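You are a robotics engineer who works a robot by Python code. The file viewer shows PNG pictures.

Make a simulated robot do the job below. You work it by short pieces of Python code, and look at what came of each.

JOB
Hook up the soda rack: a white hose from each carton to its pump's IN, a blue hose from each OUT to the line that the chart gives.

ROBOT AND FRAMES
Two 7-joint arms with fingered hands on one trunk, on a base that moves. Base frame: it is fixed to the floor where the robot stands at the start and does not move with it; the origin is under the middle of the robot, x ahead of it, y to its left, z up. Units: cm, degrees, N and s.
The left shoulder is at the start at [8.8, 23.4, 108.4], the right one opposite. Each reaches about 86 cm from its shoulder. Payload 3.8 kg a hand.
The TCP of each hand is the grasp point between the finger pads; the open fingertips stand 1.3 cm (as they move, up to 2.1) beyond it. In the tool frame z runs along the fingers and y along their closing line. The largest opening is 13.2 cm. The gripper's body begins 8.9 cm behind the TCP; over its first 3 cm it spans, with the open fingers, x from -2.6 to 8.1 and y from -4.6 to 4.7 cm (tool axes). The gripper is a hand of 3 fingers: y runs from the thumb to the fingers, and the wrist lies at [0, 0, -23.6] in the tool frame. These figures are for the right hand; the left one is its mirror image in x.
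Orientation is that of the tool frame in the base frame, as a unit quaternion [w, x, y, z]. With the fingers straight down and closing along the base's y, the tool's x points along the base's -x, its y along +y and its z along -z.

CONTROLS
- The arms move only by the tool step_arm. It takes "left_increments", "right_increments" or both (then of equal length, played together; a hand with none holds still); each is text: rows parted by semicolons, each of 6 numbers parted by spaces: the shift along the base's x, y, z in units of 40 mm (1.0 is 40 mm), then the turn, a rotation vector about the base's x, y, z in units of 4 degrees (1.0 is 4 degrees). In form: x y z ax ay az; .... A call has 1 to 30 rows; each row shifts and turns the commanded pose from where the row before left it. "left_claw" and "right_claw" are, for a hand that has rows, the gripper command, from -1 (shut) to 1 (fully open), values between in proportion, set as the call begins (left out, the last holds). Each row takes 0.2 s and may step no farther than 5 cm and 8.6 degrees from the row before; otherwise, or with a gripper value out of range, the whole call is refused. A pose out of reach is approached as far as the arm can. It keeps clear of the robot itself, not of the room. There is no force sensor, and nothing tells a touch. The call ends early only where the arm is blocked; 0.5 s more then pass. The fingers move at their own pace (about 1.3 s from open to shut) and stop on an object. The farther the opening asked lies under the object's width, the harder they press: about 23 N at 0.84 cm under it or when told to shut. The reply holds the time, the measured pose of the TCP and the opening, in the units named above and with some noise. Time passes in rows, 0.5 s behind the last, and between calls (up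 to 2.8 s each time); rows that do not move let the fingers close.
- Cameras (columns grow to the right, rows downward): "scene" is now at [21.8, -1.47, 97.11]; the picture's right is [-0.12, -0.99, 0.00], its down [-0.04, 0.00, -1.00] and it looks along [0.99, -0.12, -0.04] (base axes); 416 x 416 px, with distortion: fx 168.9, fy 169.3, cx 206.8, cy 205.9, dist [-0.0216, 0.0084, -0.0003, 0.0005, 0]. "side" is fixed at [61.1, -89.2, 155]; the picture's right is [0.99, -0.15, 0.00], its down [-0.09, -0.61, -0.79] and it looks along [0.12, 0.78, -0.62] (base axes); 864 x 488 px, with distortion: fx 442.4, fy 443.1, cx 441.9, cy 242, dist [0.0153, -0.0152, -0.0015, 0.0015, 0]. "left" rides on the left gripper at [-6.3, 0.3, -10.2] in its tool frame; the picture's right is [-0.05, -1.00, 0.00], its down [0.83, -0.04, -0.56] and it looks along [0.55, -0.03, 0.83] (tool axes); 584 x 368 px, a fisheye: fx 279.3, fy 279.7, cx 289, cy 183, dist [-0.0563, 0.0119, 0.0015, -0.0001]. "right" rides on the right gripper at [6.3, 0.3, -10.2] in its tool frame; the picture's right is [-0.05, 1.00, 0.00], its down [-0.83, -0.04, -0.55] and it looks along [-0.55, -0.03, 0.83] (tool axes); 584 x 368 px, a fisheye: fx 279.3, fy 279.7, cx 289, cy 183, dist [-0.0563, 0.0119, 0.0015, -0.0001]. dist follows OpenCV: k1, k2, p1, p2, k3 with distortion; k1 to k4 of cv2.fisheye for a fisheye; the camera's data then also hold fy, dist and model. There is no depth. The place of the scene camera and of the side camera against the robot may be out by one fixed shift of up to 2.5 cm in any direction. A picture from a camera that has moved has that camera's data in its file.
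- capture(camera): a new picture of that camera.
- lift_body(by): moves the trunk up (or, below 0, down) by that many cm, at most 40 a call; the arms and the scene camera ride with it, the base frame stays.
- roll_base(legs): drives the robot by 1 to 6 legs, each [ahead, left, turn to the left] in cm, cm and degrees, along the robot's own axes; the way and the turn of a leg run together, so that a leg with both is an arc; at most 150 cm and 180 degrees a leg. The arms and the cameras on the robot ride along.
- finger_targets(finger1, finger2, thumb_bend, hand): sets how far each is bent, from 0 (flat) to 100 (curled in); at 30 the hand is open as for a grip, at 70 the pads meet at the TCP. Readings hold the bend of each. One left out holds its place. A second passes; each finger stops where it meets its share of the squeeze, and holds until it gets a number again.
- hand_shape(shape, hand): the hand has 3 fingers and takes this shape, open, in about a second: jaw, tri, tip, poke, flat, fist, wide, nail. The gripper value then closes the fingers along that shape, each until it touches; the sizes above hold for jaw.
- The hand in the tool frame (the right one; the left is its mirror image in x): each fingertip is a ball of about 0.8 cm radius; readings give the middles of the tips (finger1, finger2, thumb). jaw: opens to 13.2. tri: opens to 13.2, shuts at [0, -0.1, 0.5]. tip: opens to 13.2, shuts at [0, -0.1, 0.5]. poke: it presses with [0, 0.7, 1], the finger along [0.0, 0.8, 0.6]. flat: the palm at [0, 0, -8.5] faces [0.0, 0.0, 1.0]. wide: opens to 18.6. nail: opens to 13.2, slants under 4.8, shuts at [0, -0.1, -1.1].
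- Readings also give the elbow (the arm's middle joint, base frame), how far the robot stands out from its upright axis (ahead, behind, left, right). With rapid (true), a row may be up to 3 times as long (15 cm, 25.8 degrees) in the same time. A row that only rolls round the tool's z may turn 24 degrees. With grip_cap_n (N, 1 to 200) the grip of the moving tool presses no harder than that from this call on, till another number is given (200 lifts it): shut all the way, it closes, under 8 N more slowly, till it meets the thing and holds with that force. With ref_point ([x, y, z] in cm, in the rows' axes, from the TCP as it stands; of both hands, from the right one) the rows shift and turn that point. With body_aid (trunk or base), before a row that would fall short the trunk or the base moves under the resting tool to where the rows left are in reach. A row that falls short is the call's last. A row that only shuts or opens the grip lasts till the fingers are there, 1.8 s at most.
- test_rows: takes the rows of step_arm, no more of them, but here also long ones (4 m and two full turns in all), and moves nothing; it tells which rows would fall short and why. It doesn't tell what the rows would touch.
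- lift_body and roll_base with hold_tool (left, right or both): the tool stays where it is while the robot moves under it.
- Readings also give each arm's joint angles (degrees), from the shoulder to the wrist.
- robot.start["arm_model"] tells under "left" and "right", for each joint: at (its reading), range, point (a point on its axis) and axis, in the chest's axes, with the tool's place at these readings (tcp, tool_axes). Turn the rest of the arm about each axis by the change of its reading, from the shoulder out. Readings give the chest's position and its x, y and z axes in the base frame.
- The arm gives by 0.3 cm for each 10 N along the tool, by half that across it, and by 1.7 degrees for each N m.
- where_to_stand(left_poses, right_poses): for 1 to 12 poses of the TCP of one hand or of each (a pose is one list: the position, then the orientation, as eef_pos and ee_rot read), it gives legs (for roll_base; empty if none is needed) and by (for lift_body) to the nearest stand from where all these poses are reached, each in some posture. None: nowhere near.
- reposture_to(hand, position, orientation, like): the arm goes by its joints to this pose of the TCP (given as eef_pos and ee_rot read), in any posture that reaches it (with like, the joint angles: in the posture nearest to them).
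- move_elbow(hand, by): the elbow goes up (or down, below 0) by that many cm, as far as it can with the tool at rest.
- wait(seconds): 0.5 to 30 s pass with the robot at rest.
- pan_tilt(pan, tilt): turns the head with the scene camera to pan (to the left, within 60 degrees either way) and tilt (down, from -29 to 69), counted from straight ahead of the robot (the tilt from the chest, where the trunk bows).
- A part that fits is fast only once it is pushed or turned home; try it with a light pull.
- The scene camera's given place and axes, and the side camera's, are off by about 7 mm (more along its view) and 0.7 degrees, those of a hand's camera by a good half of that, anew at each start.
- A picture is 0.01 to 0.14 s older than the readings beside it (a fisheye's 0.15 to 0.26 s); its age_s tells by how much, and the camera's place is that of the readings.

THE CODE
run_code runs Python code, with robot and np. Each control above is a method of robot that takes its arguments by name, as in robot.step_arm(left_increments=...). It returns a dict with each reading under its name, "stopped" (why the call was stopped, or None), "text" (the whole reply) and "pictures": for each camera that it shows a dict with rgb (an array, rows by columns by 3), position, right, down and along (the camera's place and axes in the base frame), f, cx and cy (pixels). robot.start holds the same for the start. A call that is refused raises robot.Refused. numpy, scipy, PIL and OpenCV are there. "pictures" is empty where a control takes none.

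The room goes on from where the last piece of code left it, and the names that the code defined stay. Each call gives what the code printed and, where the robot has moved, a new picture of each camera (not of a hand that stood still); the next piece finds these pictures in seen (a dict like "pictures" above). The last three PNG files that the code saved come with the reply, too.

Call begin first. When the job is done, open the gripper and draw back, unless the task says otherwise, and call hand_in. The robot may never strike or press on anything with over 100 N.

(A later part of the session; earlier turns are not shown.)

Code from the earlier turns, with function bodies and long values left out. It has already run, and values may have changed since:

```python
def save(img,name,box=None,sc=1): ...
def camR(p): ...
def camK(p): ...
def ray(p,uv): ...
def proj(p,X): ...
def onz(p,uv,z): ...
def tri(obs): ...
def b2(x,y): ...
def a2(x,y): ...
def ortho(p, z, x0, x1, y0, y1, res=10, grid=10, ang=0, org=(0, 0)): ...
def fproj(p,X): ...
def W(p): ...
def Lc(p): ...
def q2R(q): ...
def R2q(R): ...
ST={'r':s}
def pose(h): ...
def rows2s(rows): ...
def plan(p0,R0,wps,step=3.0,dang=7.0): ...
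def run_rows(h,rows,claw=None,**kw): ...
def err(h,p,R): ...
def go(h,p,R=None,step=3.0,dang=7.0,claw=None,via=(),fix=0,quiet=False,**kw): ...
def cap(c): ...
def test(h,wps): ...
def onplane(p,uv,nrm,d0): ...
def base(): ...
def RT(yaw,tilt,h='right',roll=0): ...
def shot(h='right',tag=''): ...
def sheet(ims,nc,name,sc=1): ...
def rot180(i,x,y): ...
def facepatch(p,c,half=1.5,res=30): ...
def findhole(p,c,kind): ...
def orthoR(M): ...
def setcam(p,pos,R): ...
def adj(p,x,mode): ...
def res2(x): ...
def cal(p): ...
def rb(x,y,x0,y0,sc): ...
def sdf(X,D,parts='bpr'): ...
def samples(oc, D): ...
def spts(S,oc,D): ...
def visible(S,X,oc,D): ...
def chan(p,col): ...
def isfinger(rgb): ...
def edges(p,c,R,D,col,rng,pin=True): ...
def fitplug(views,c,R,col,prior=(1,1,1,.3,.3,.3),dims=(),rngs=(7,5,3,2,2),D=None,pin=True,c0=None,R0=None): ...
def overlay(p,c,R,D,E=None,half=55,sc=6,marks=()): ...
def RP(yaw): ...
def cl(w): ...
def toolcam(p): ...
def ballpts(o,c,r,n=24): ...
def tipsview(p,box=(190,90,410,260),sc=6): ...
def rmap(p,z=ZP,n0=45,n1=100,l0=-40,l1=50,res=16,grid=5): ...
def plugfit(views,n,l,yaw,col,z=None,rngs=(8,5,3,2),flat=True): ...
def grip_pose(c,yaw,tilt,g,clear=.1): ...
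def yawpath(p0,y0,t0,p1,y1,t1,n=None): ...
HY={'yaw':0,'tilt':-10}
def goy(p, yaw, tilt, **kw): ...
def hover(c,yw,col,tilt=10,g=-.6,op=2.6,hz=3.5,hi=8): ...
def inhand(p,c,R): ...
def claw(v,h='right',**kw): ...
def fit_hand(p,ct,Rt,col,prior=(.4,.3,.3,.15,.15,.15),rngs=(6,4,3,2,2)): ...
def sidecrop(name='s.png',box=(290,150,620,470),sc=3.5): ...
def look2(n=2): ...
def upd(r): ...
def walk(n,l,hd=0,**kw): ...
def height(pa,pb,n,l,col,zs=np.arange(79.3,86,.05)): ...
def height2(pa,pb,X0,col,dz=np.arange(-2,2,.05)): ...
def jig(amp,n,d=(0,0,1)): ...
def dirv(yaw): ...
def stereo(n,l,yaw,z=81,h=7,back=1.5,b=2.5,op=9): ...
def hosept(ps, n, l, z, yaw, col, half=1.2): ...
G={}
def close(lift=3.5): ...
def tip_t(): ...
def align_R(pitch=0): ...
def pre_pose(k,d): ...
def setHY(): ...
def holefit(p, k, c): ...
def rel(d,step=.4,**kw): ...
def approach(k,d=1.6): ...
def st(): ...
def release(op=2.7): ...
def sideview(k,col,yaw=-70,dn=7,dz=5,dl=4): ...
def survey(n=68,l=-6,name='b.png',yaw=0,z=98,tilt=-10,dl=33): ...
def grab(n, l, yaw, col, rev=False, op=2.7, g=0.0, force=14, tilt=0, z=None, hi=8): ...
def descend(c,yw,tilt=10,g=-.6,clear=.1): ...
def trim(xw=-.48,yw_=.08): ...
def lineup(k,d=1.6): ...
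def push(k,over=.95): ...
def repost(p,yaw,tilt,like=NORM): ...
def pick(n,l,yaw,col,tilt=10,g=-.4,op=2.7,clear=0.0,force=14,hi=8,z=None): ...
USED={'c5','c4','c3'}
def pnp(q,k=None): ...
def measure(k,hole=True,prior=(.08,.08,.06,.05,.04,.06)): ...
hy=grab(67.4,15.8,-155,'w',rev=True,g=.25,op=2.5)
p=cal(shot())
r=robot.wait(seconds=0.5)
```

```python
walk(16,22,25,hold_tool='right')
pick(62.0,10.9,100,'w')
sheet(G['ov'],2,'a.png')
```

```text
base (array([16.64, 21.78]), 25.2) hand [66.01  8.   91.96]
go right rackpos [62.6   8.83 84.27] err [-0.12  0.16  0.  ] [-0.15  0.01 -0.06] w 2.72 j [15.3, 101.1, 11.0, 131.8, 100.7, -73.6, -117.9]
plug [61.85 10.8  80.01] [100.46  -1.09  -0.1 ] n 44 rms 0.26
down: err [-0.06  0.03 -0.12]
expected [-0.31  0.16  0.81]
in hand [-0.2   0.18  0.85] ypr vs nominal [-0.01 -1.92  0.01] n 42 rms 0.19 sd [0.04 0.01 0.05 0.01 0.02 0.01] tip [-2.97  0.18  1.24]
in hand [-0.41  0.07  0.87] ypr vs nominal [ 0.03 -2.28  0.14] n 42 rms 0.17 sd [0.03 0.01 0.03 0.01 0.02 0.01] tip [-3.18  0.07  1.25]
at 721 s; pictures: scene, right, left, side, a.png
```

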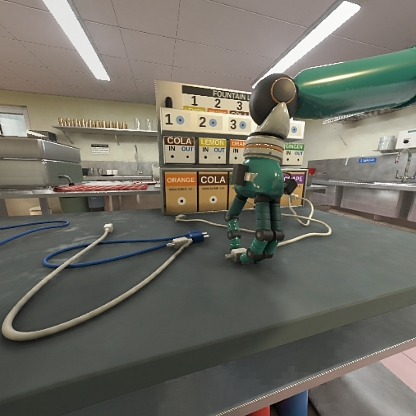

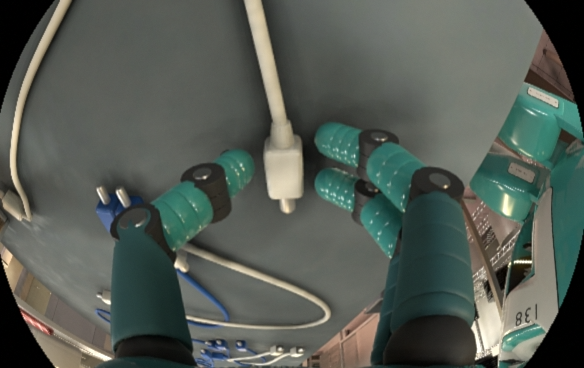

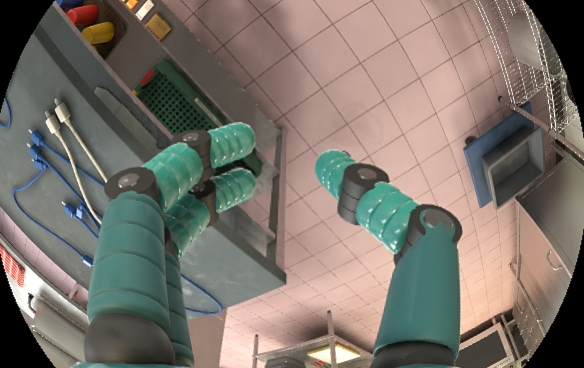

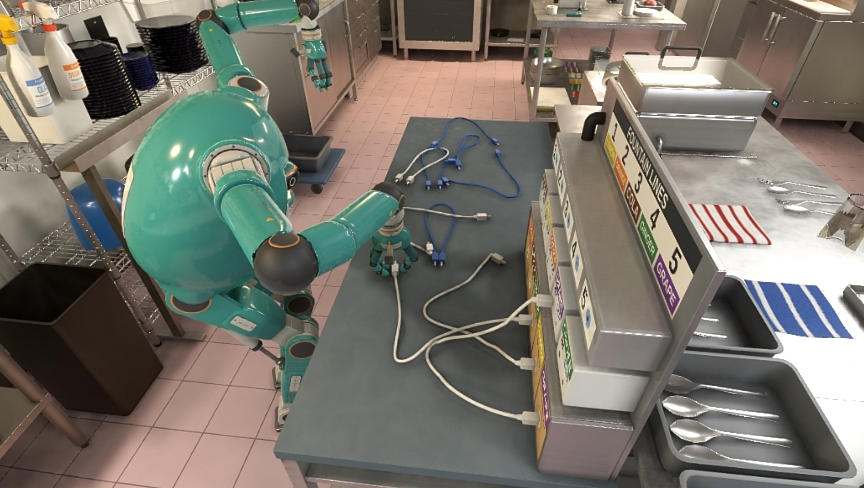

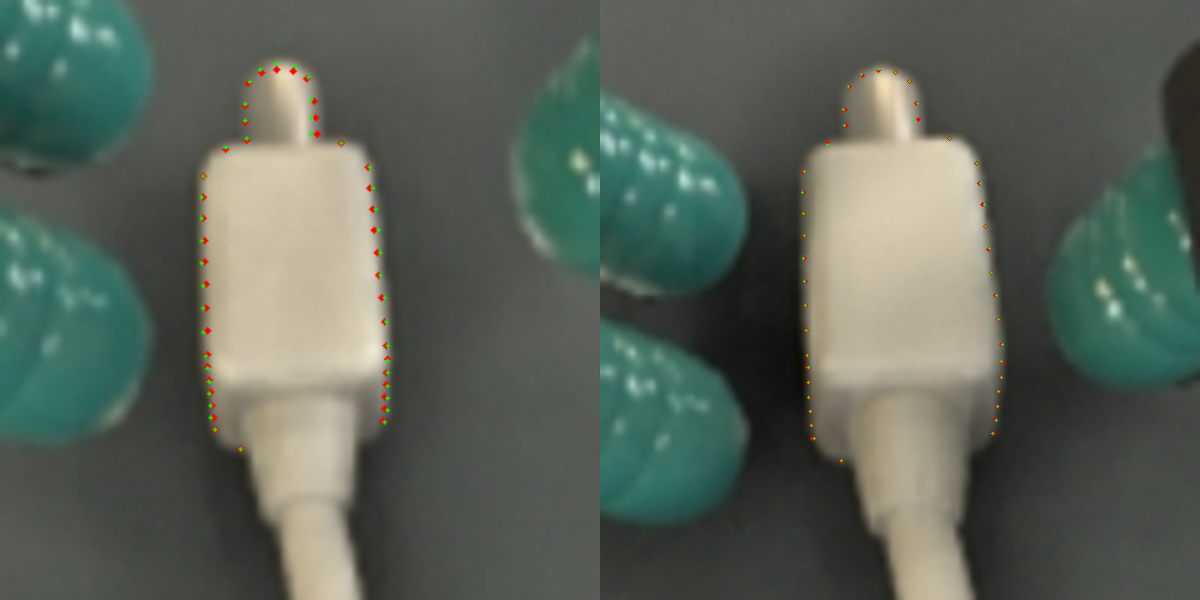

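```python
close(4)
goy(W([64,6,92]),85,10,step=2)
goy(W([70,-4,102]),45,10,step=2)
walk(20.5,2,25,hold_tool='right')
```

```text
w 1.31
in hand [-0.42  0.14  0.82] ypr vs nominal [-1.23 -3.21 -0.87] n 32 rms 0.25 sd [0.05 0.01 0.06 0.02 0.02 0.01] tip [-3.2   0.08  1.16]
w 1.31
in hand [-0.47  0.13  0.88] ypr vs nominal [-0.21 -3.42  1.59] n 32 rms 0.27 sd [0.04 0.01 0.06 0.02 0.02 0.01] tip [-3.26  0.12  1.2 ]
go right rackpos [63.98  6.02 91.91] err [ 0.02 -0.03  0.09] [ 0.33 -0.21 -0.18] w 1.31 j [12.5, 93.5, 31.2, 127.9, 104.9, -92.5, -105.9]
go right rackpos [ 70.12  -3.74 102.03] err [-0.19 -0.22 -0.03] [-0.12  0.3   0.17] w 1.31 j [-0.1, 94.3, 60.4, 108.9, 104.7, -109.3, -84.0]
base (array([19.88,  2.  ]), 25.1) hand [ 70.01  -4.02 102.09]
at 733 s; pictures: scene, right, left, side, a.png
```

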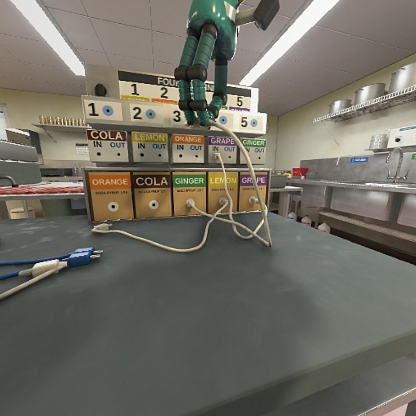

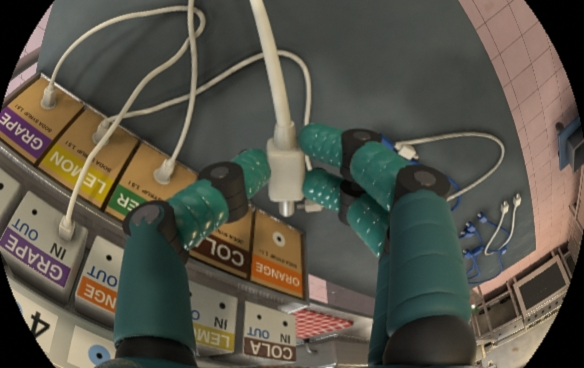

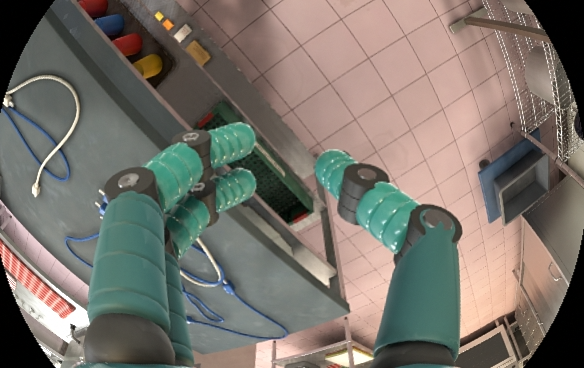

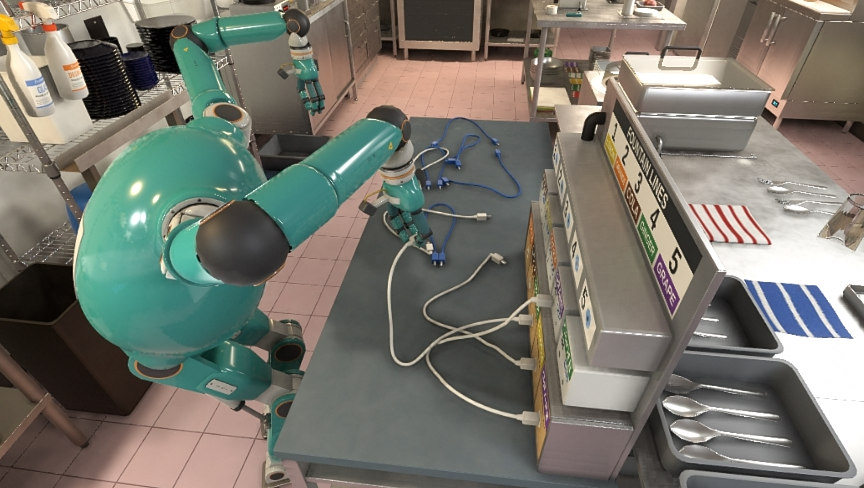

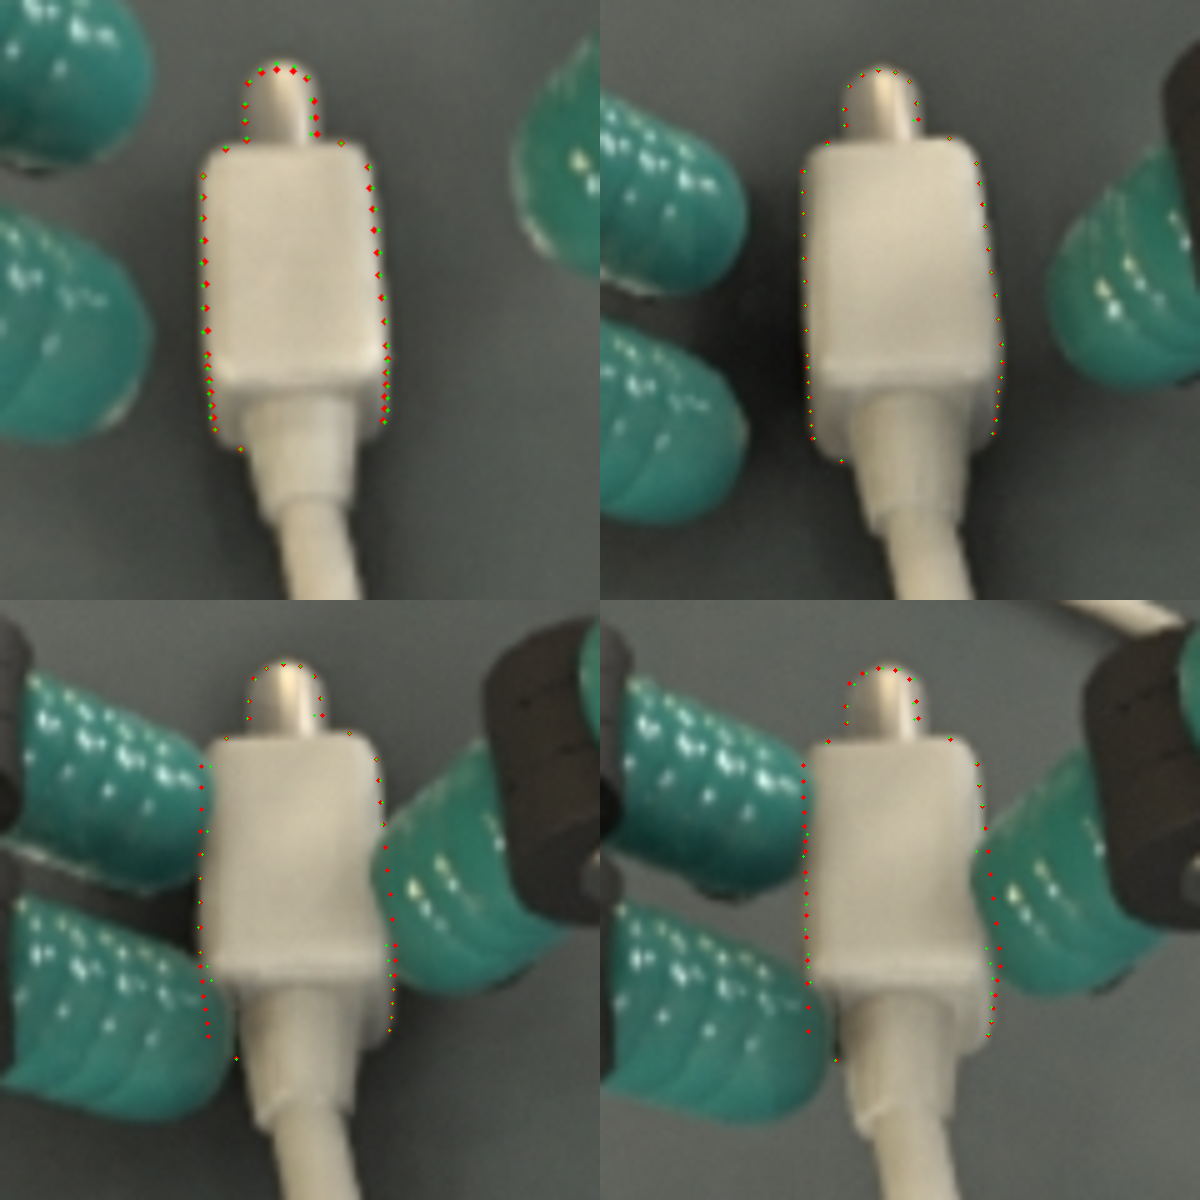

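```python
print(ST['r']['right_joint angles'])
goy(W([76,-20,103]),15,10,step=2)
t=test('right',[(W([86,-25.8,99.5]),RT(0,10)),(W([95,-25.8,99.5]),RT(0,10))]);print(t['text'][:600])
```

```text
[-3.6, 126.0, 52.1, 116.0, 119.4, -80.5, -59.8]
go right rackpos [ 75.98 -20.1  102.96] err [0.05 0.09 0.04] [-0.42  0.1  -0.2 ] w 1.34 j [4.2, 103.8, 50.2, 108.0, 104.7, -102.9, -50.6]
every row is in reach
right fingertips at the last pose, as now bent (base frame): [[84.7, -47.4, 98.8], [87.0, -48.0, 99.2], [85.1, -50.4, 99.1]]
at 735 s; pictures: scene, right, side
```

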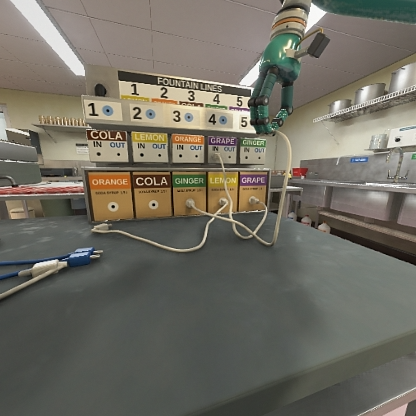

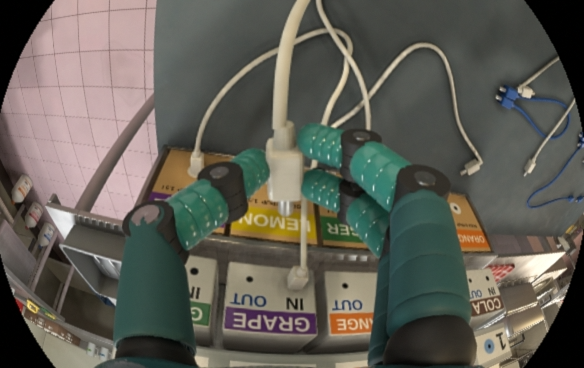

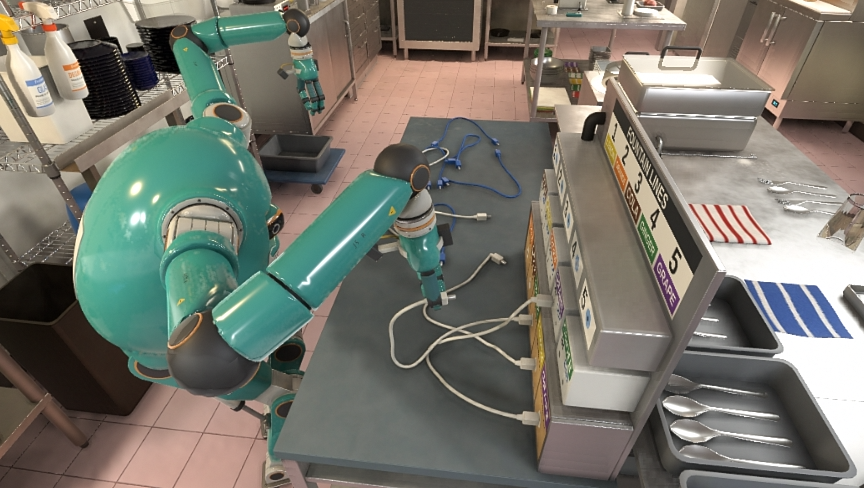

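```python
def refit():
    p=shot();G['ct'],G['Rt'],o=fit_hand(p,G['ct'],G['Rt'],G['col'],prior=(.2,.15,.15,.1,.08,.12),rngs=(7,5,3,2,2));return o
goy(W([80,-25.8,101]),2,10,step=2,quiet=True)
goy(W([86,-25.8,99.6]),0,10,step=2)
o=refit()
e=lineup('i5');print(e)
save(o,'a.png');save(G['im'],'b.png')
```

```text
go right rackpos [ 86.09 -25.79  99.88] err [-0.09  0.01 -0.28] [-0.07 -0.16  0.4 ] w 1.35 j [-2.2, 113.8, 36.9, 85.2, 104.9, -88.8, -55.9]
in hand [-0.59  0.07  0.91] ypr vs nominal [-3.39 -4.77  0.58] n 36 rms 0.25 sd [0.08 0.01 0.09 0.02 0.02 0.01] tip [-3.38 -0.09  1.16]
in hand [-0.6   0.06  0.91] ypr vs nominal [-3.83 -5.13  0.69] n 33 rms 0.33 sd [0.04 0.01 0.04 0.02 0.02 0.01] tip [-3.39 -0.13  1.15]
go right rackpos [ 90.73 -25.84  99.15] err [ 0.09 -0.11  0.16] [ 0.12 -0.41  0.26] w 1.38 j [-21.2, 130.2, 36.4, 60.9, 124.1, -84.0, -75.6]
in hand [-0.6   0.02  0.91] ypr vs nominal [-2.94 -5.03  1.47] n 32 rms 0.29 sd [0.02 0.01 0.02 0.01 0.01 0.01] tip [-3.39 -0.12  1.16]
pnp ['i3', 'o3', 'i5'] shift [ 0.04 -0.17  0.02] res 0.03
tip - hole [-1.7   0.12 -0.2 ] axis yaw 0.5 pitch -0.4 w 1.38
in hand [-0.61  0.02  0.92] ypr vs nominal [-2.87 -4.88  1.73] n 30 rms 0.30 sd [0.02 0.01 0.02 0.01 0.01 0.01] tip [-3.39 -0.12  1.17]
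pnp ['i3', 'o3', 'i5'] shift [0.02 0.1  0.03] res 0.04
tip - hole [-1.32 -0.06  0.01] axis yaw 0.7 pitch -0.5 w 1.38
in hand [-0.61  0.01  0.92] ypr vs nominal [-2.74 -4.87  1.55] n 32 rms 0.30 sd [0.02 0.01 0.02 0.01 0.01 0.01] tip [-3.39 -0.12  1.17]
pnp ['i3', 'o3', 'i5'] shift [0.06 0.02 0.1 ] res 0.04
tip - hole [-1.43 -0.04  0.03] axis yaw 0.8 pitch -0.5 w 1.38
[-1.42 -0.04  0.03]
at 743 s; pictures: scene, right, side, a.png, b.png
```

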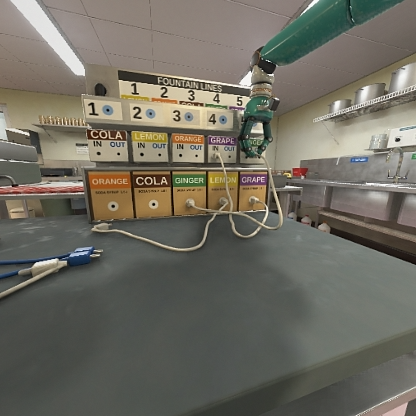

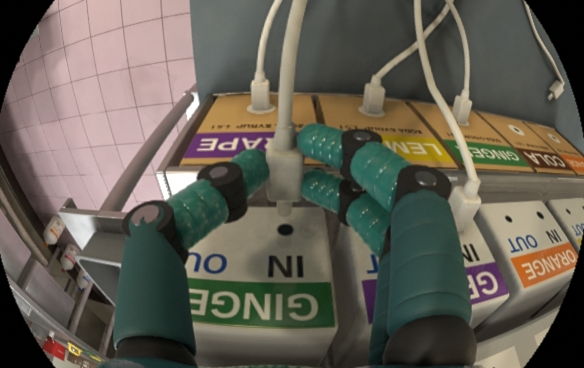

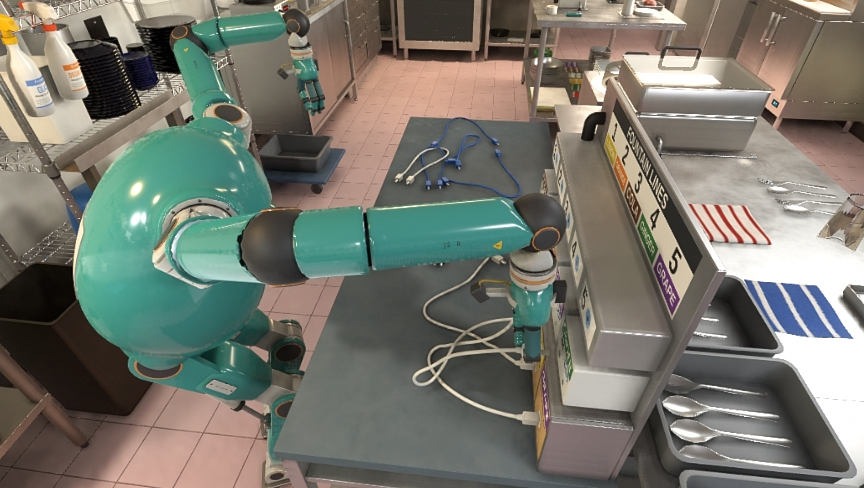

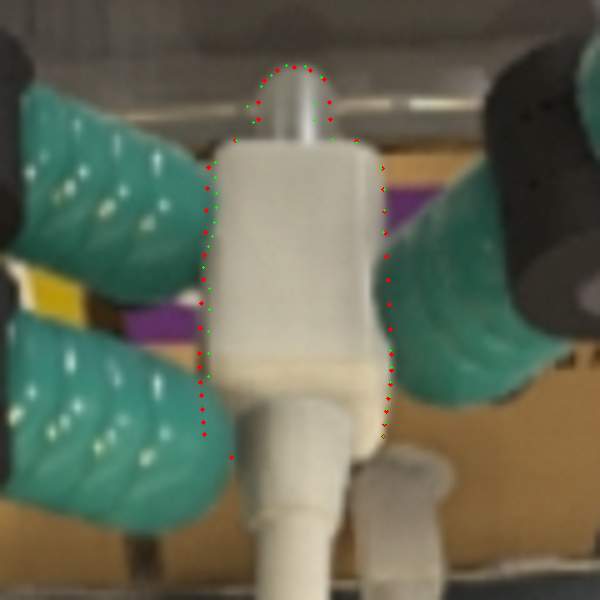

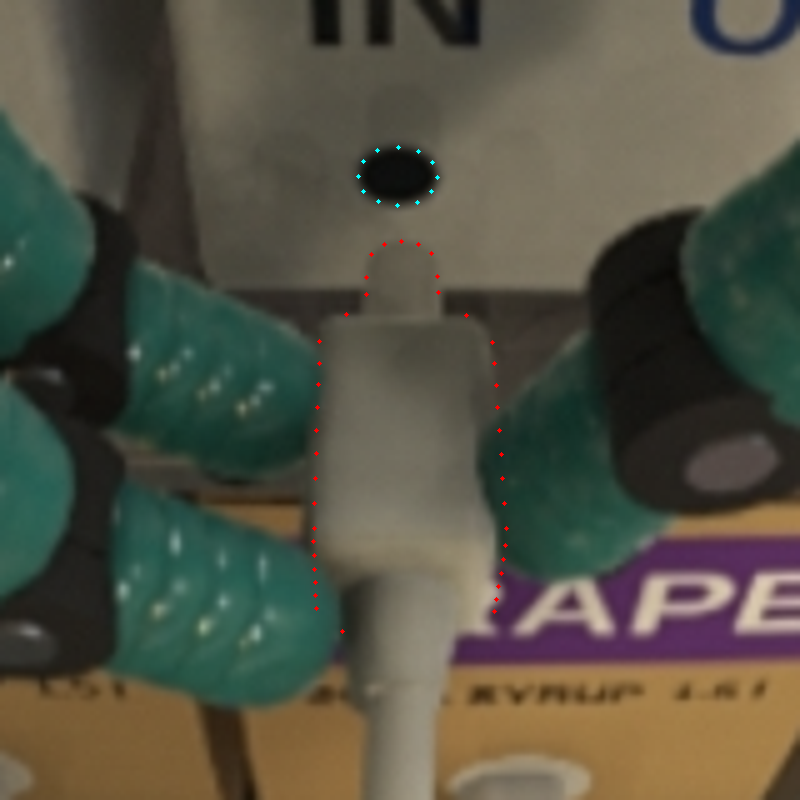

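```python
ok=push('i5');print(ok)
if ok: USED.add('i5');release()
```

```text
in hand [-0.62  0.07  0.92] ypr vs nominal [-2.77 -4.82  1.75] n 23 rms 0.33 sd [0.03 0.01 0.02 0.01 0.02 0.01] tip [-3.4  -0.06  1.17]
pnp ['i3', 'o3'] shift [0.04 0.04 0.09] res 0.04
tip - hole [ 0.83  0.2  -0.1 ] axis yaw 0.7 pitch -0.6 w 1.25
tcp [ 94.1  -25.91  99.37] tilt 4.01 cam [ 87.24 -26.16 109.13] w 1.25
in hand [-0.6   0.06  0.92] ypr vs nominal [-2.78 -4.54  1.35] n 22 rms 0.33 sd [0.06 0.01 0.02 0.02 0.02 0.01] tip [-3.38 -0.07  1.19]
pnp ['i3', 'o3'] shift [-0.08  0.05 -0.02] res 0.06
tip - hole [ 1.69  0.05 -0.1 ] axis yaw 1.1 pitch -1.5 w 1.25
tcp [ 93.64 -25.86  99.31] tilt 5.16 cam [ 86.63 -26.02 108.92] w 1.19
in hand [-0.67  0.12  0.93] ypr vs nominal [-2.96 -4.5   1.73] n 18 rms 0.33 sd [0.09 0.01 0.02 0.02 0.02 0.01] tip [-3.45 -0.03  1.2 ]
pnp ['i3', 'o3'] shift [-0.06  0.03 -0.02] res 0.02
tip - hole [ 1.35  0.19 -0.09] axis yaw 0.7 pitch -0.4 w 1.19
tcp [ 93.9  -25.84  99.18] tilt 4.01 cam [ 86.77 -26.02 109.11] w 1.19
depth in / home / pulled 0.83 1.69 1.35
True
at 757 s; pictures: scene, right, side, c.png
```

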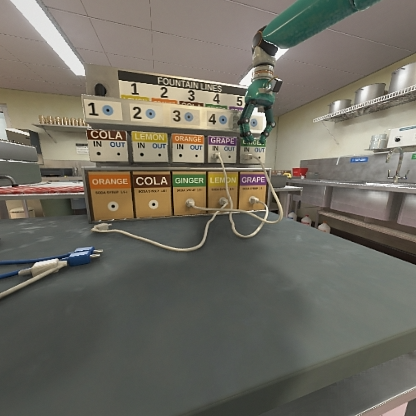

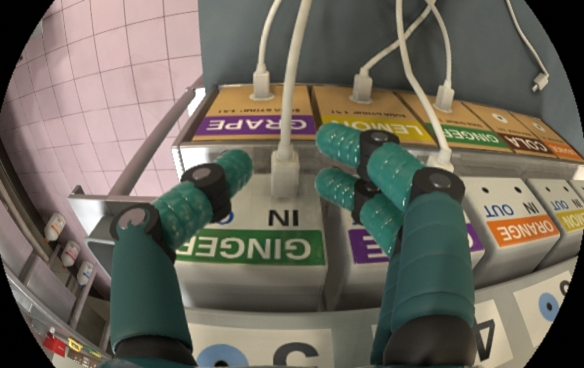

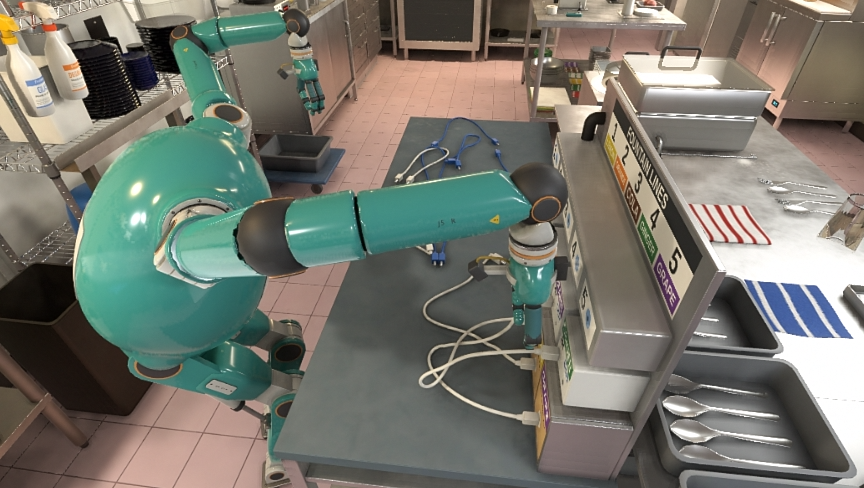

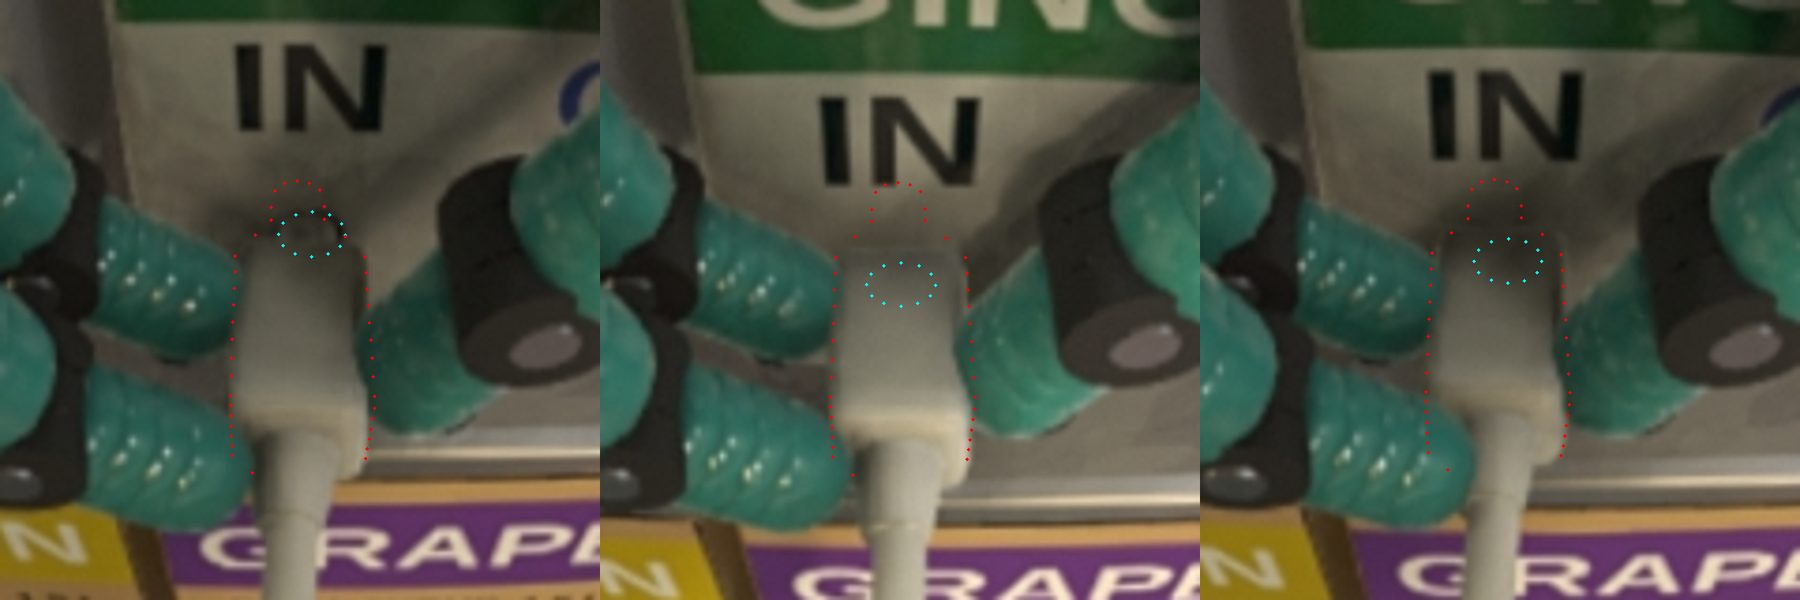

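```python
goy(W([86,-29,105]),20,10,quiet=True)
o=sideview('i5','w',yaw=65,dn=9,dz=5,dl=5);save(o,'a.png')
goy(W([76,-20,110]),0,10)
```

```text
seat i5 gap 0.09 [-1.47  0.06  0.05] [0.25 2.79 8.4 ] n 27 rms 0.37
go right rackpos [ 75.94 -20.18 109.98] err [0.11 0.16 0.02] [0.1  0.05 0.07] w 6.94 j [12.9, 112.5, 47.7, 99.1, 109.2, -110.3, -37.3]
at 764 s; pictures: scene, right, side, a.png
```

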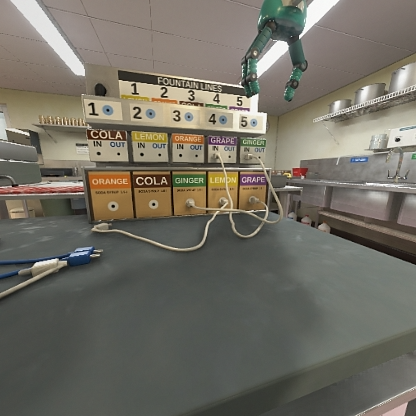

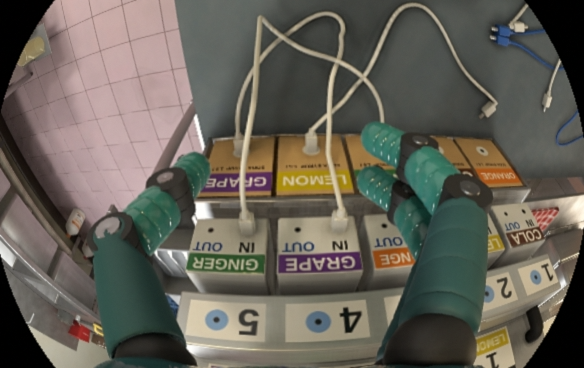

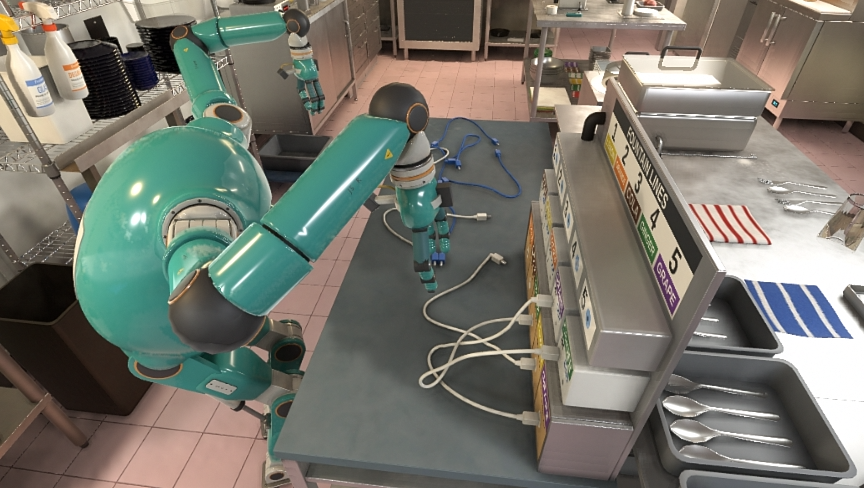

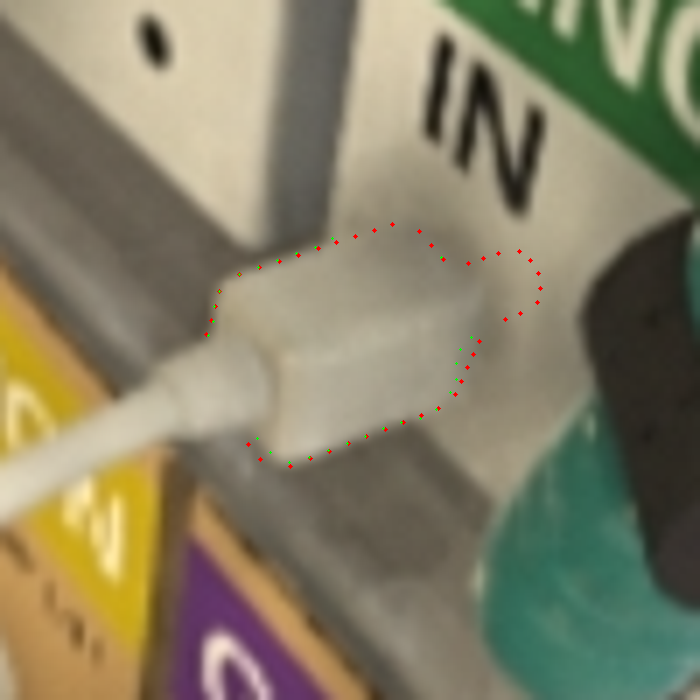

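```python
goy(W([70,-4,104]),0,0,quiet=True)
walk(19.5,40,25,hold_tool=None) if False else None
r=walk(19.5,42,25)
print(r['right_joint angles'])
p=survey(n=70,l=30,z=100)
```

```text
base (array([19.81, 41.99]), 25.0) hand [ 70.11  36.02 104.  ]
[-3.1, 135.8, 48.1, 104.7, 129.8, -87.3, -22.0]
at 770 s; pictures: scene, right, left, side, b.png
```

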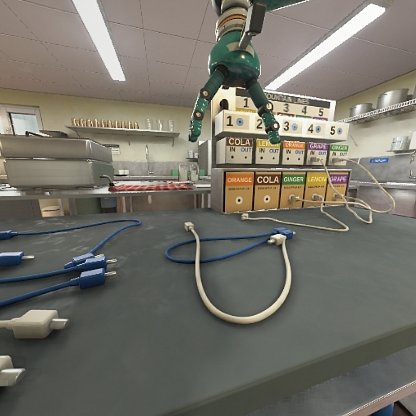

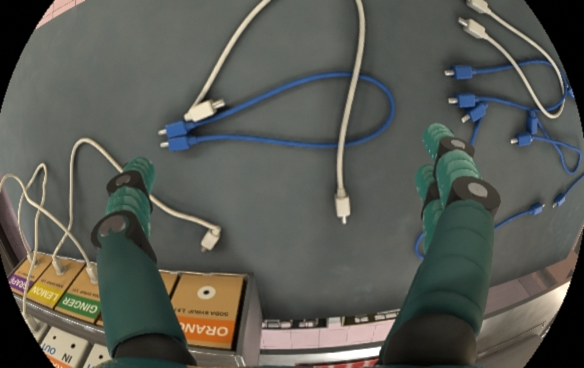

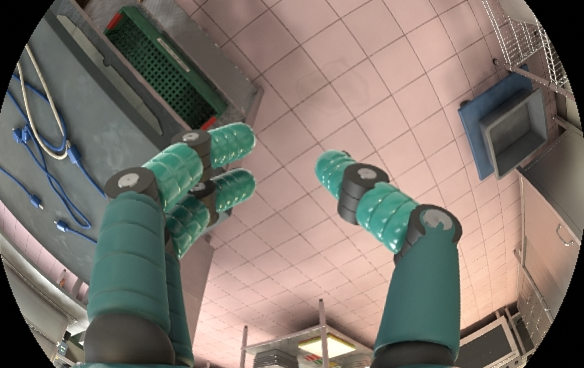

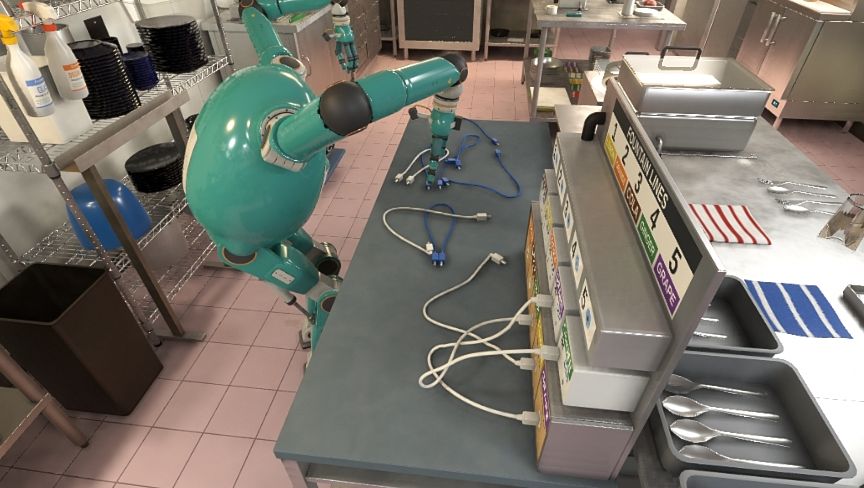

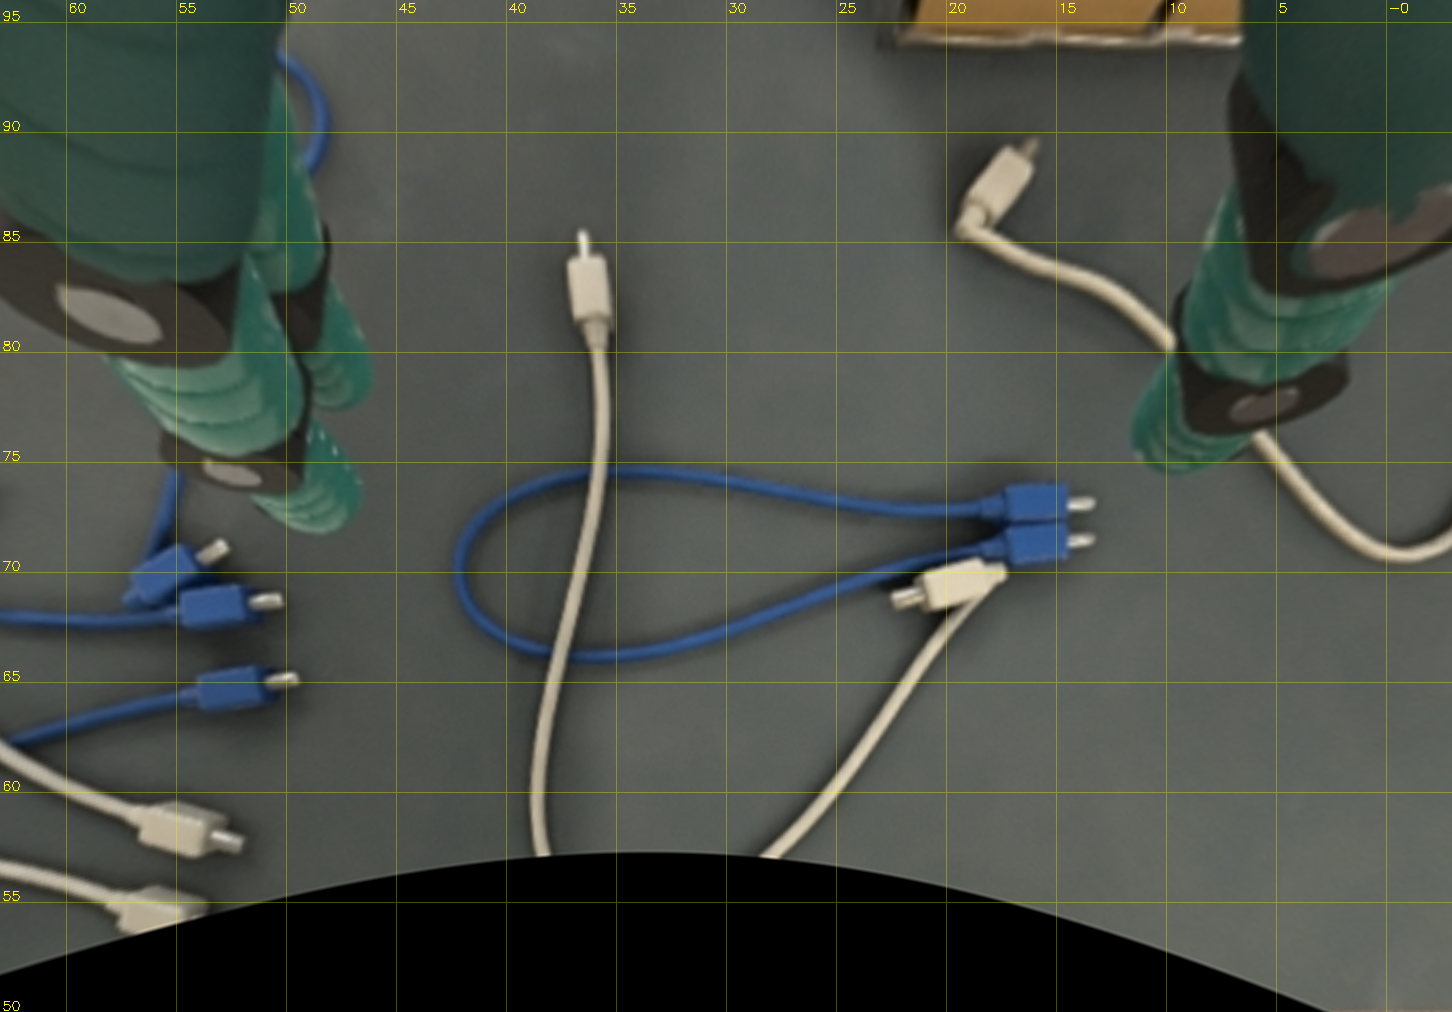

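```python
goy(W([78,22,98]),-20,10,claw=cl(2.7),quiet=True)
walk(20.4,38,25,hold_tool='right')
pick(87.6,17.6,-36,'w')
sheet(G['ov'],2,'a.png')
```

```text
base (array([20.26, 38.27]), 24.799999999999997) hand [77.85 22.26 98.  ]
go right rackpos [85.87 18.74 84.03] err [ 0.04 -0.07  0.24] [ 0.23 -0.19  0.24] w 2.61 j [-28.1, 134.6, 31.4, 92.4, 110.8, -57.9, -4.9]
plug [87.44 17.91 79.98] [-39.27   0.89   0.11] n 43 rms 0.22
down: err [-0.11 -0.08  0.1 ]
expected [-0.5   0.07  0.73]
in hand [-0.45  0.06  0.71] ypr vs nominal [-0.38  1.47 -0.24] n 41 rms 0.17 sd [0.05 0.01 0.04 0.01 0.02 0.01] tip [-3.19  0.05  1.27]
at 781 s; pictures: scene, right, left, side, a.png
```

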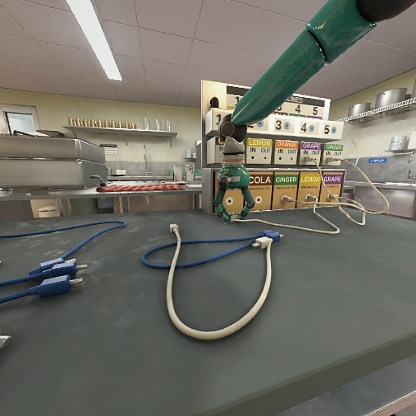

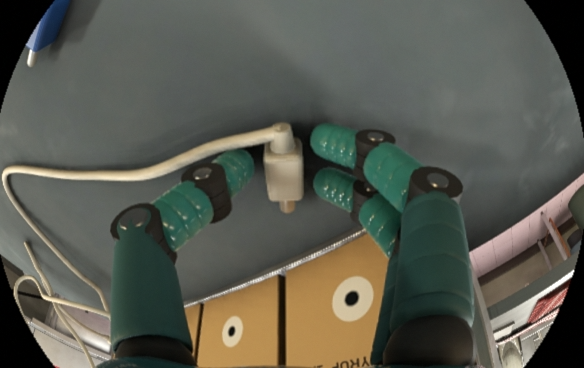

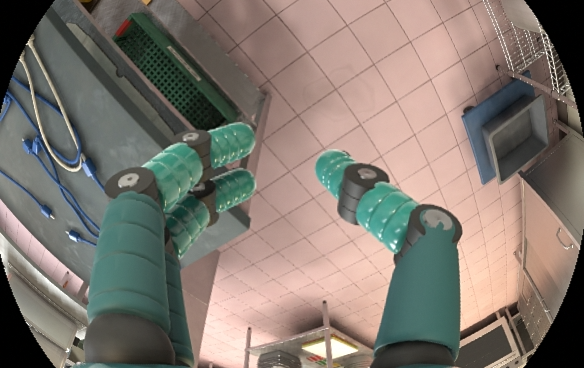

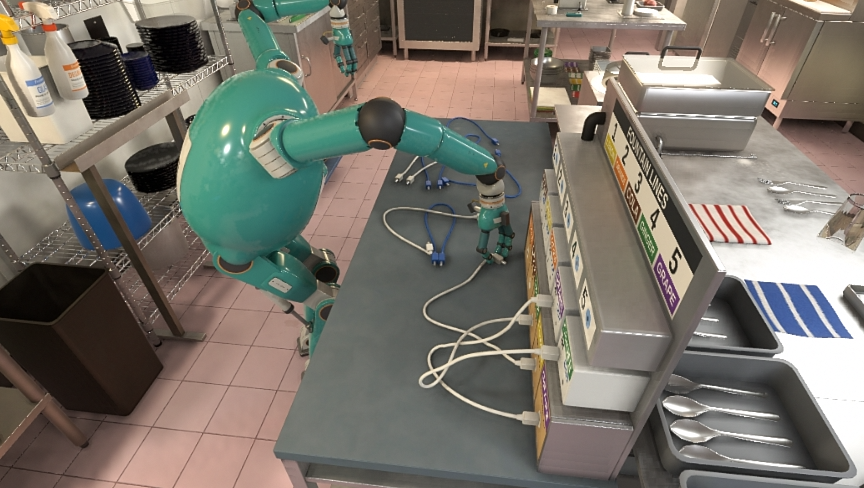

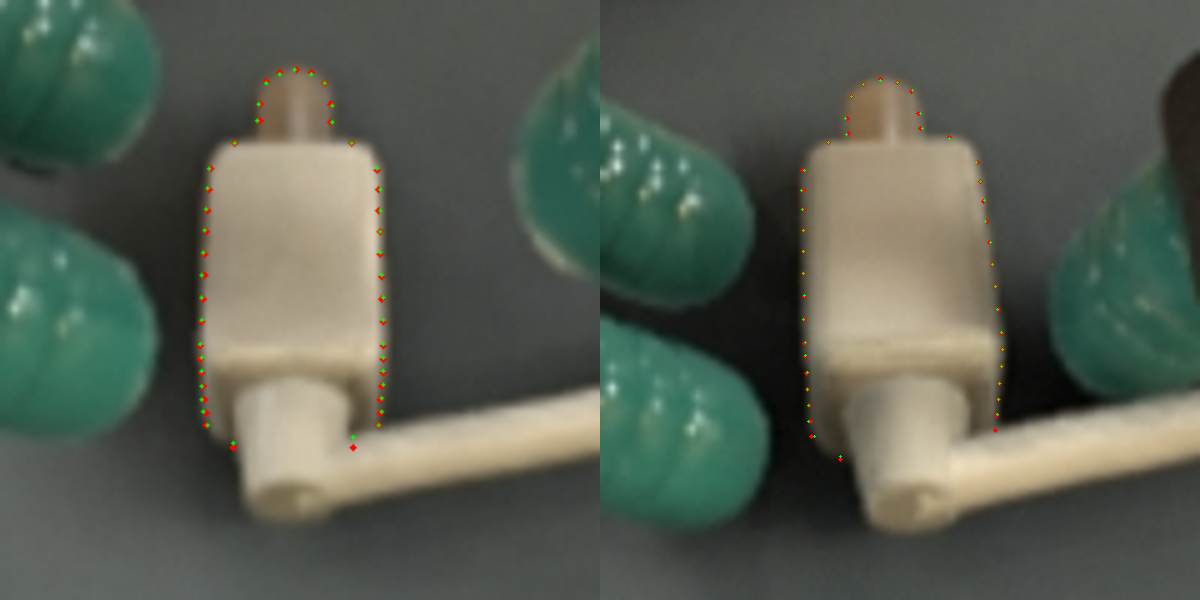

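```python
close(4)
goy(W([80,15,88]),20,10,step=2,quiet=True)
goy(W([72,9,88]),60,10,step=2,quiet=True)
walk(16,22,25,hold_tool='right')
goy(W([62,4,85]),95,10,step=2)
```

```text
w 1.24
in hand [-0.53  0.19  0.73] ypr vs nominal [-4.74  1.14 -0.7 ] n 29 rms 0.18 sd [0.07 0.01 0.06 0.02 0.02 0.01] tip [-3.27 -0.05  1.26]
w 1.16
in hand [-0.57  0.17  0.74] ypr vs nominal [-5.69 -0.1   0.76] n 33 rms 0.29 sd [0.06 0.01 0.06 0.02 0.02 0.01] tip [-3.31 -0.11  1.22]
base (array([16.39, 22.39]), 25.0) hand [72.05  9.14 88.11]
go right rackpos [61.9   3.92 85.05] err [ 0.12  0.06 -0.05] [-0.01  0.06 -0.09] w 1.18 j [-9.0, 91.7, 37.9, 132.2, 98.4, -81.1, -119.5]
at 794 s; pictures: scene, right, left, side, a.png
```

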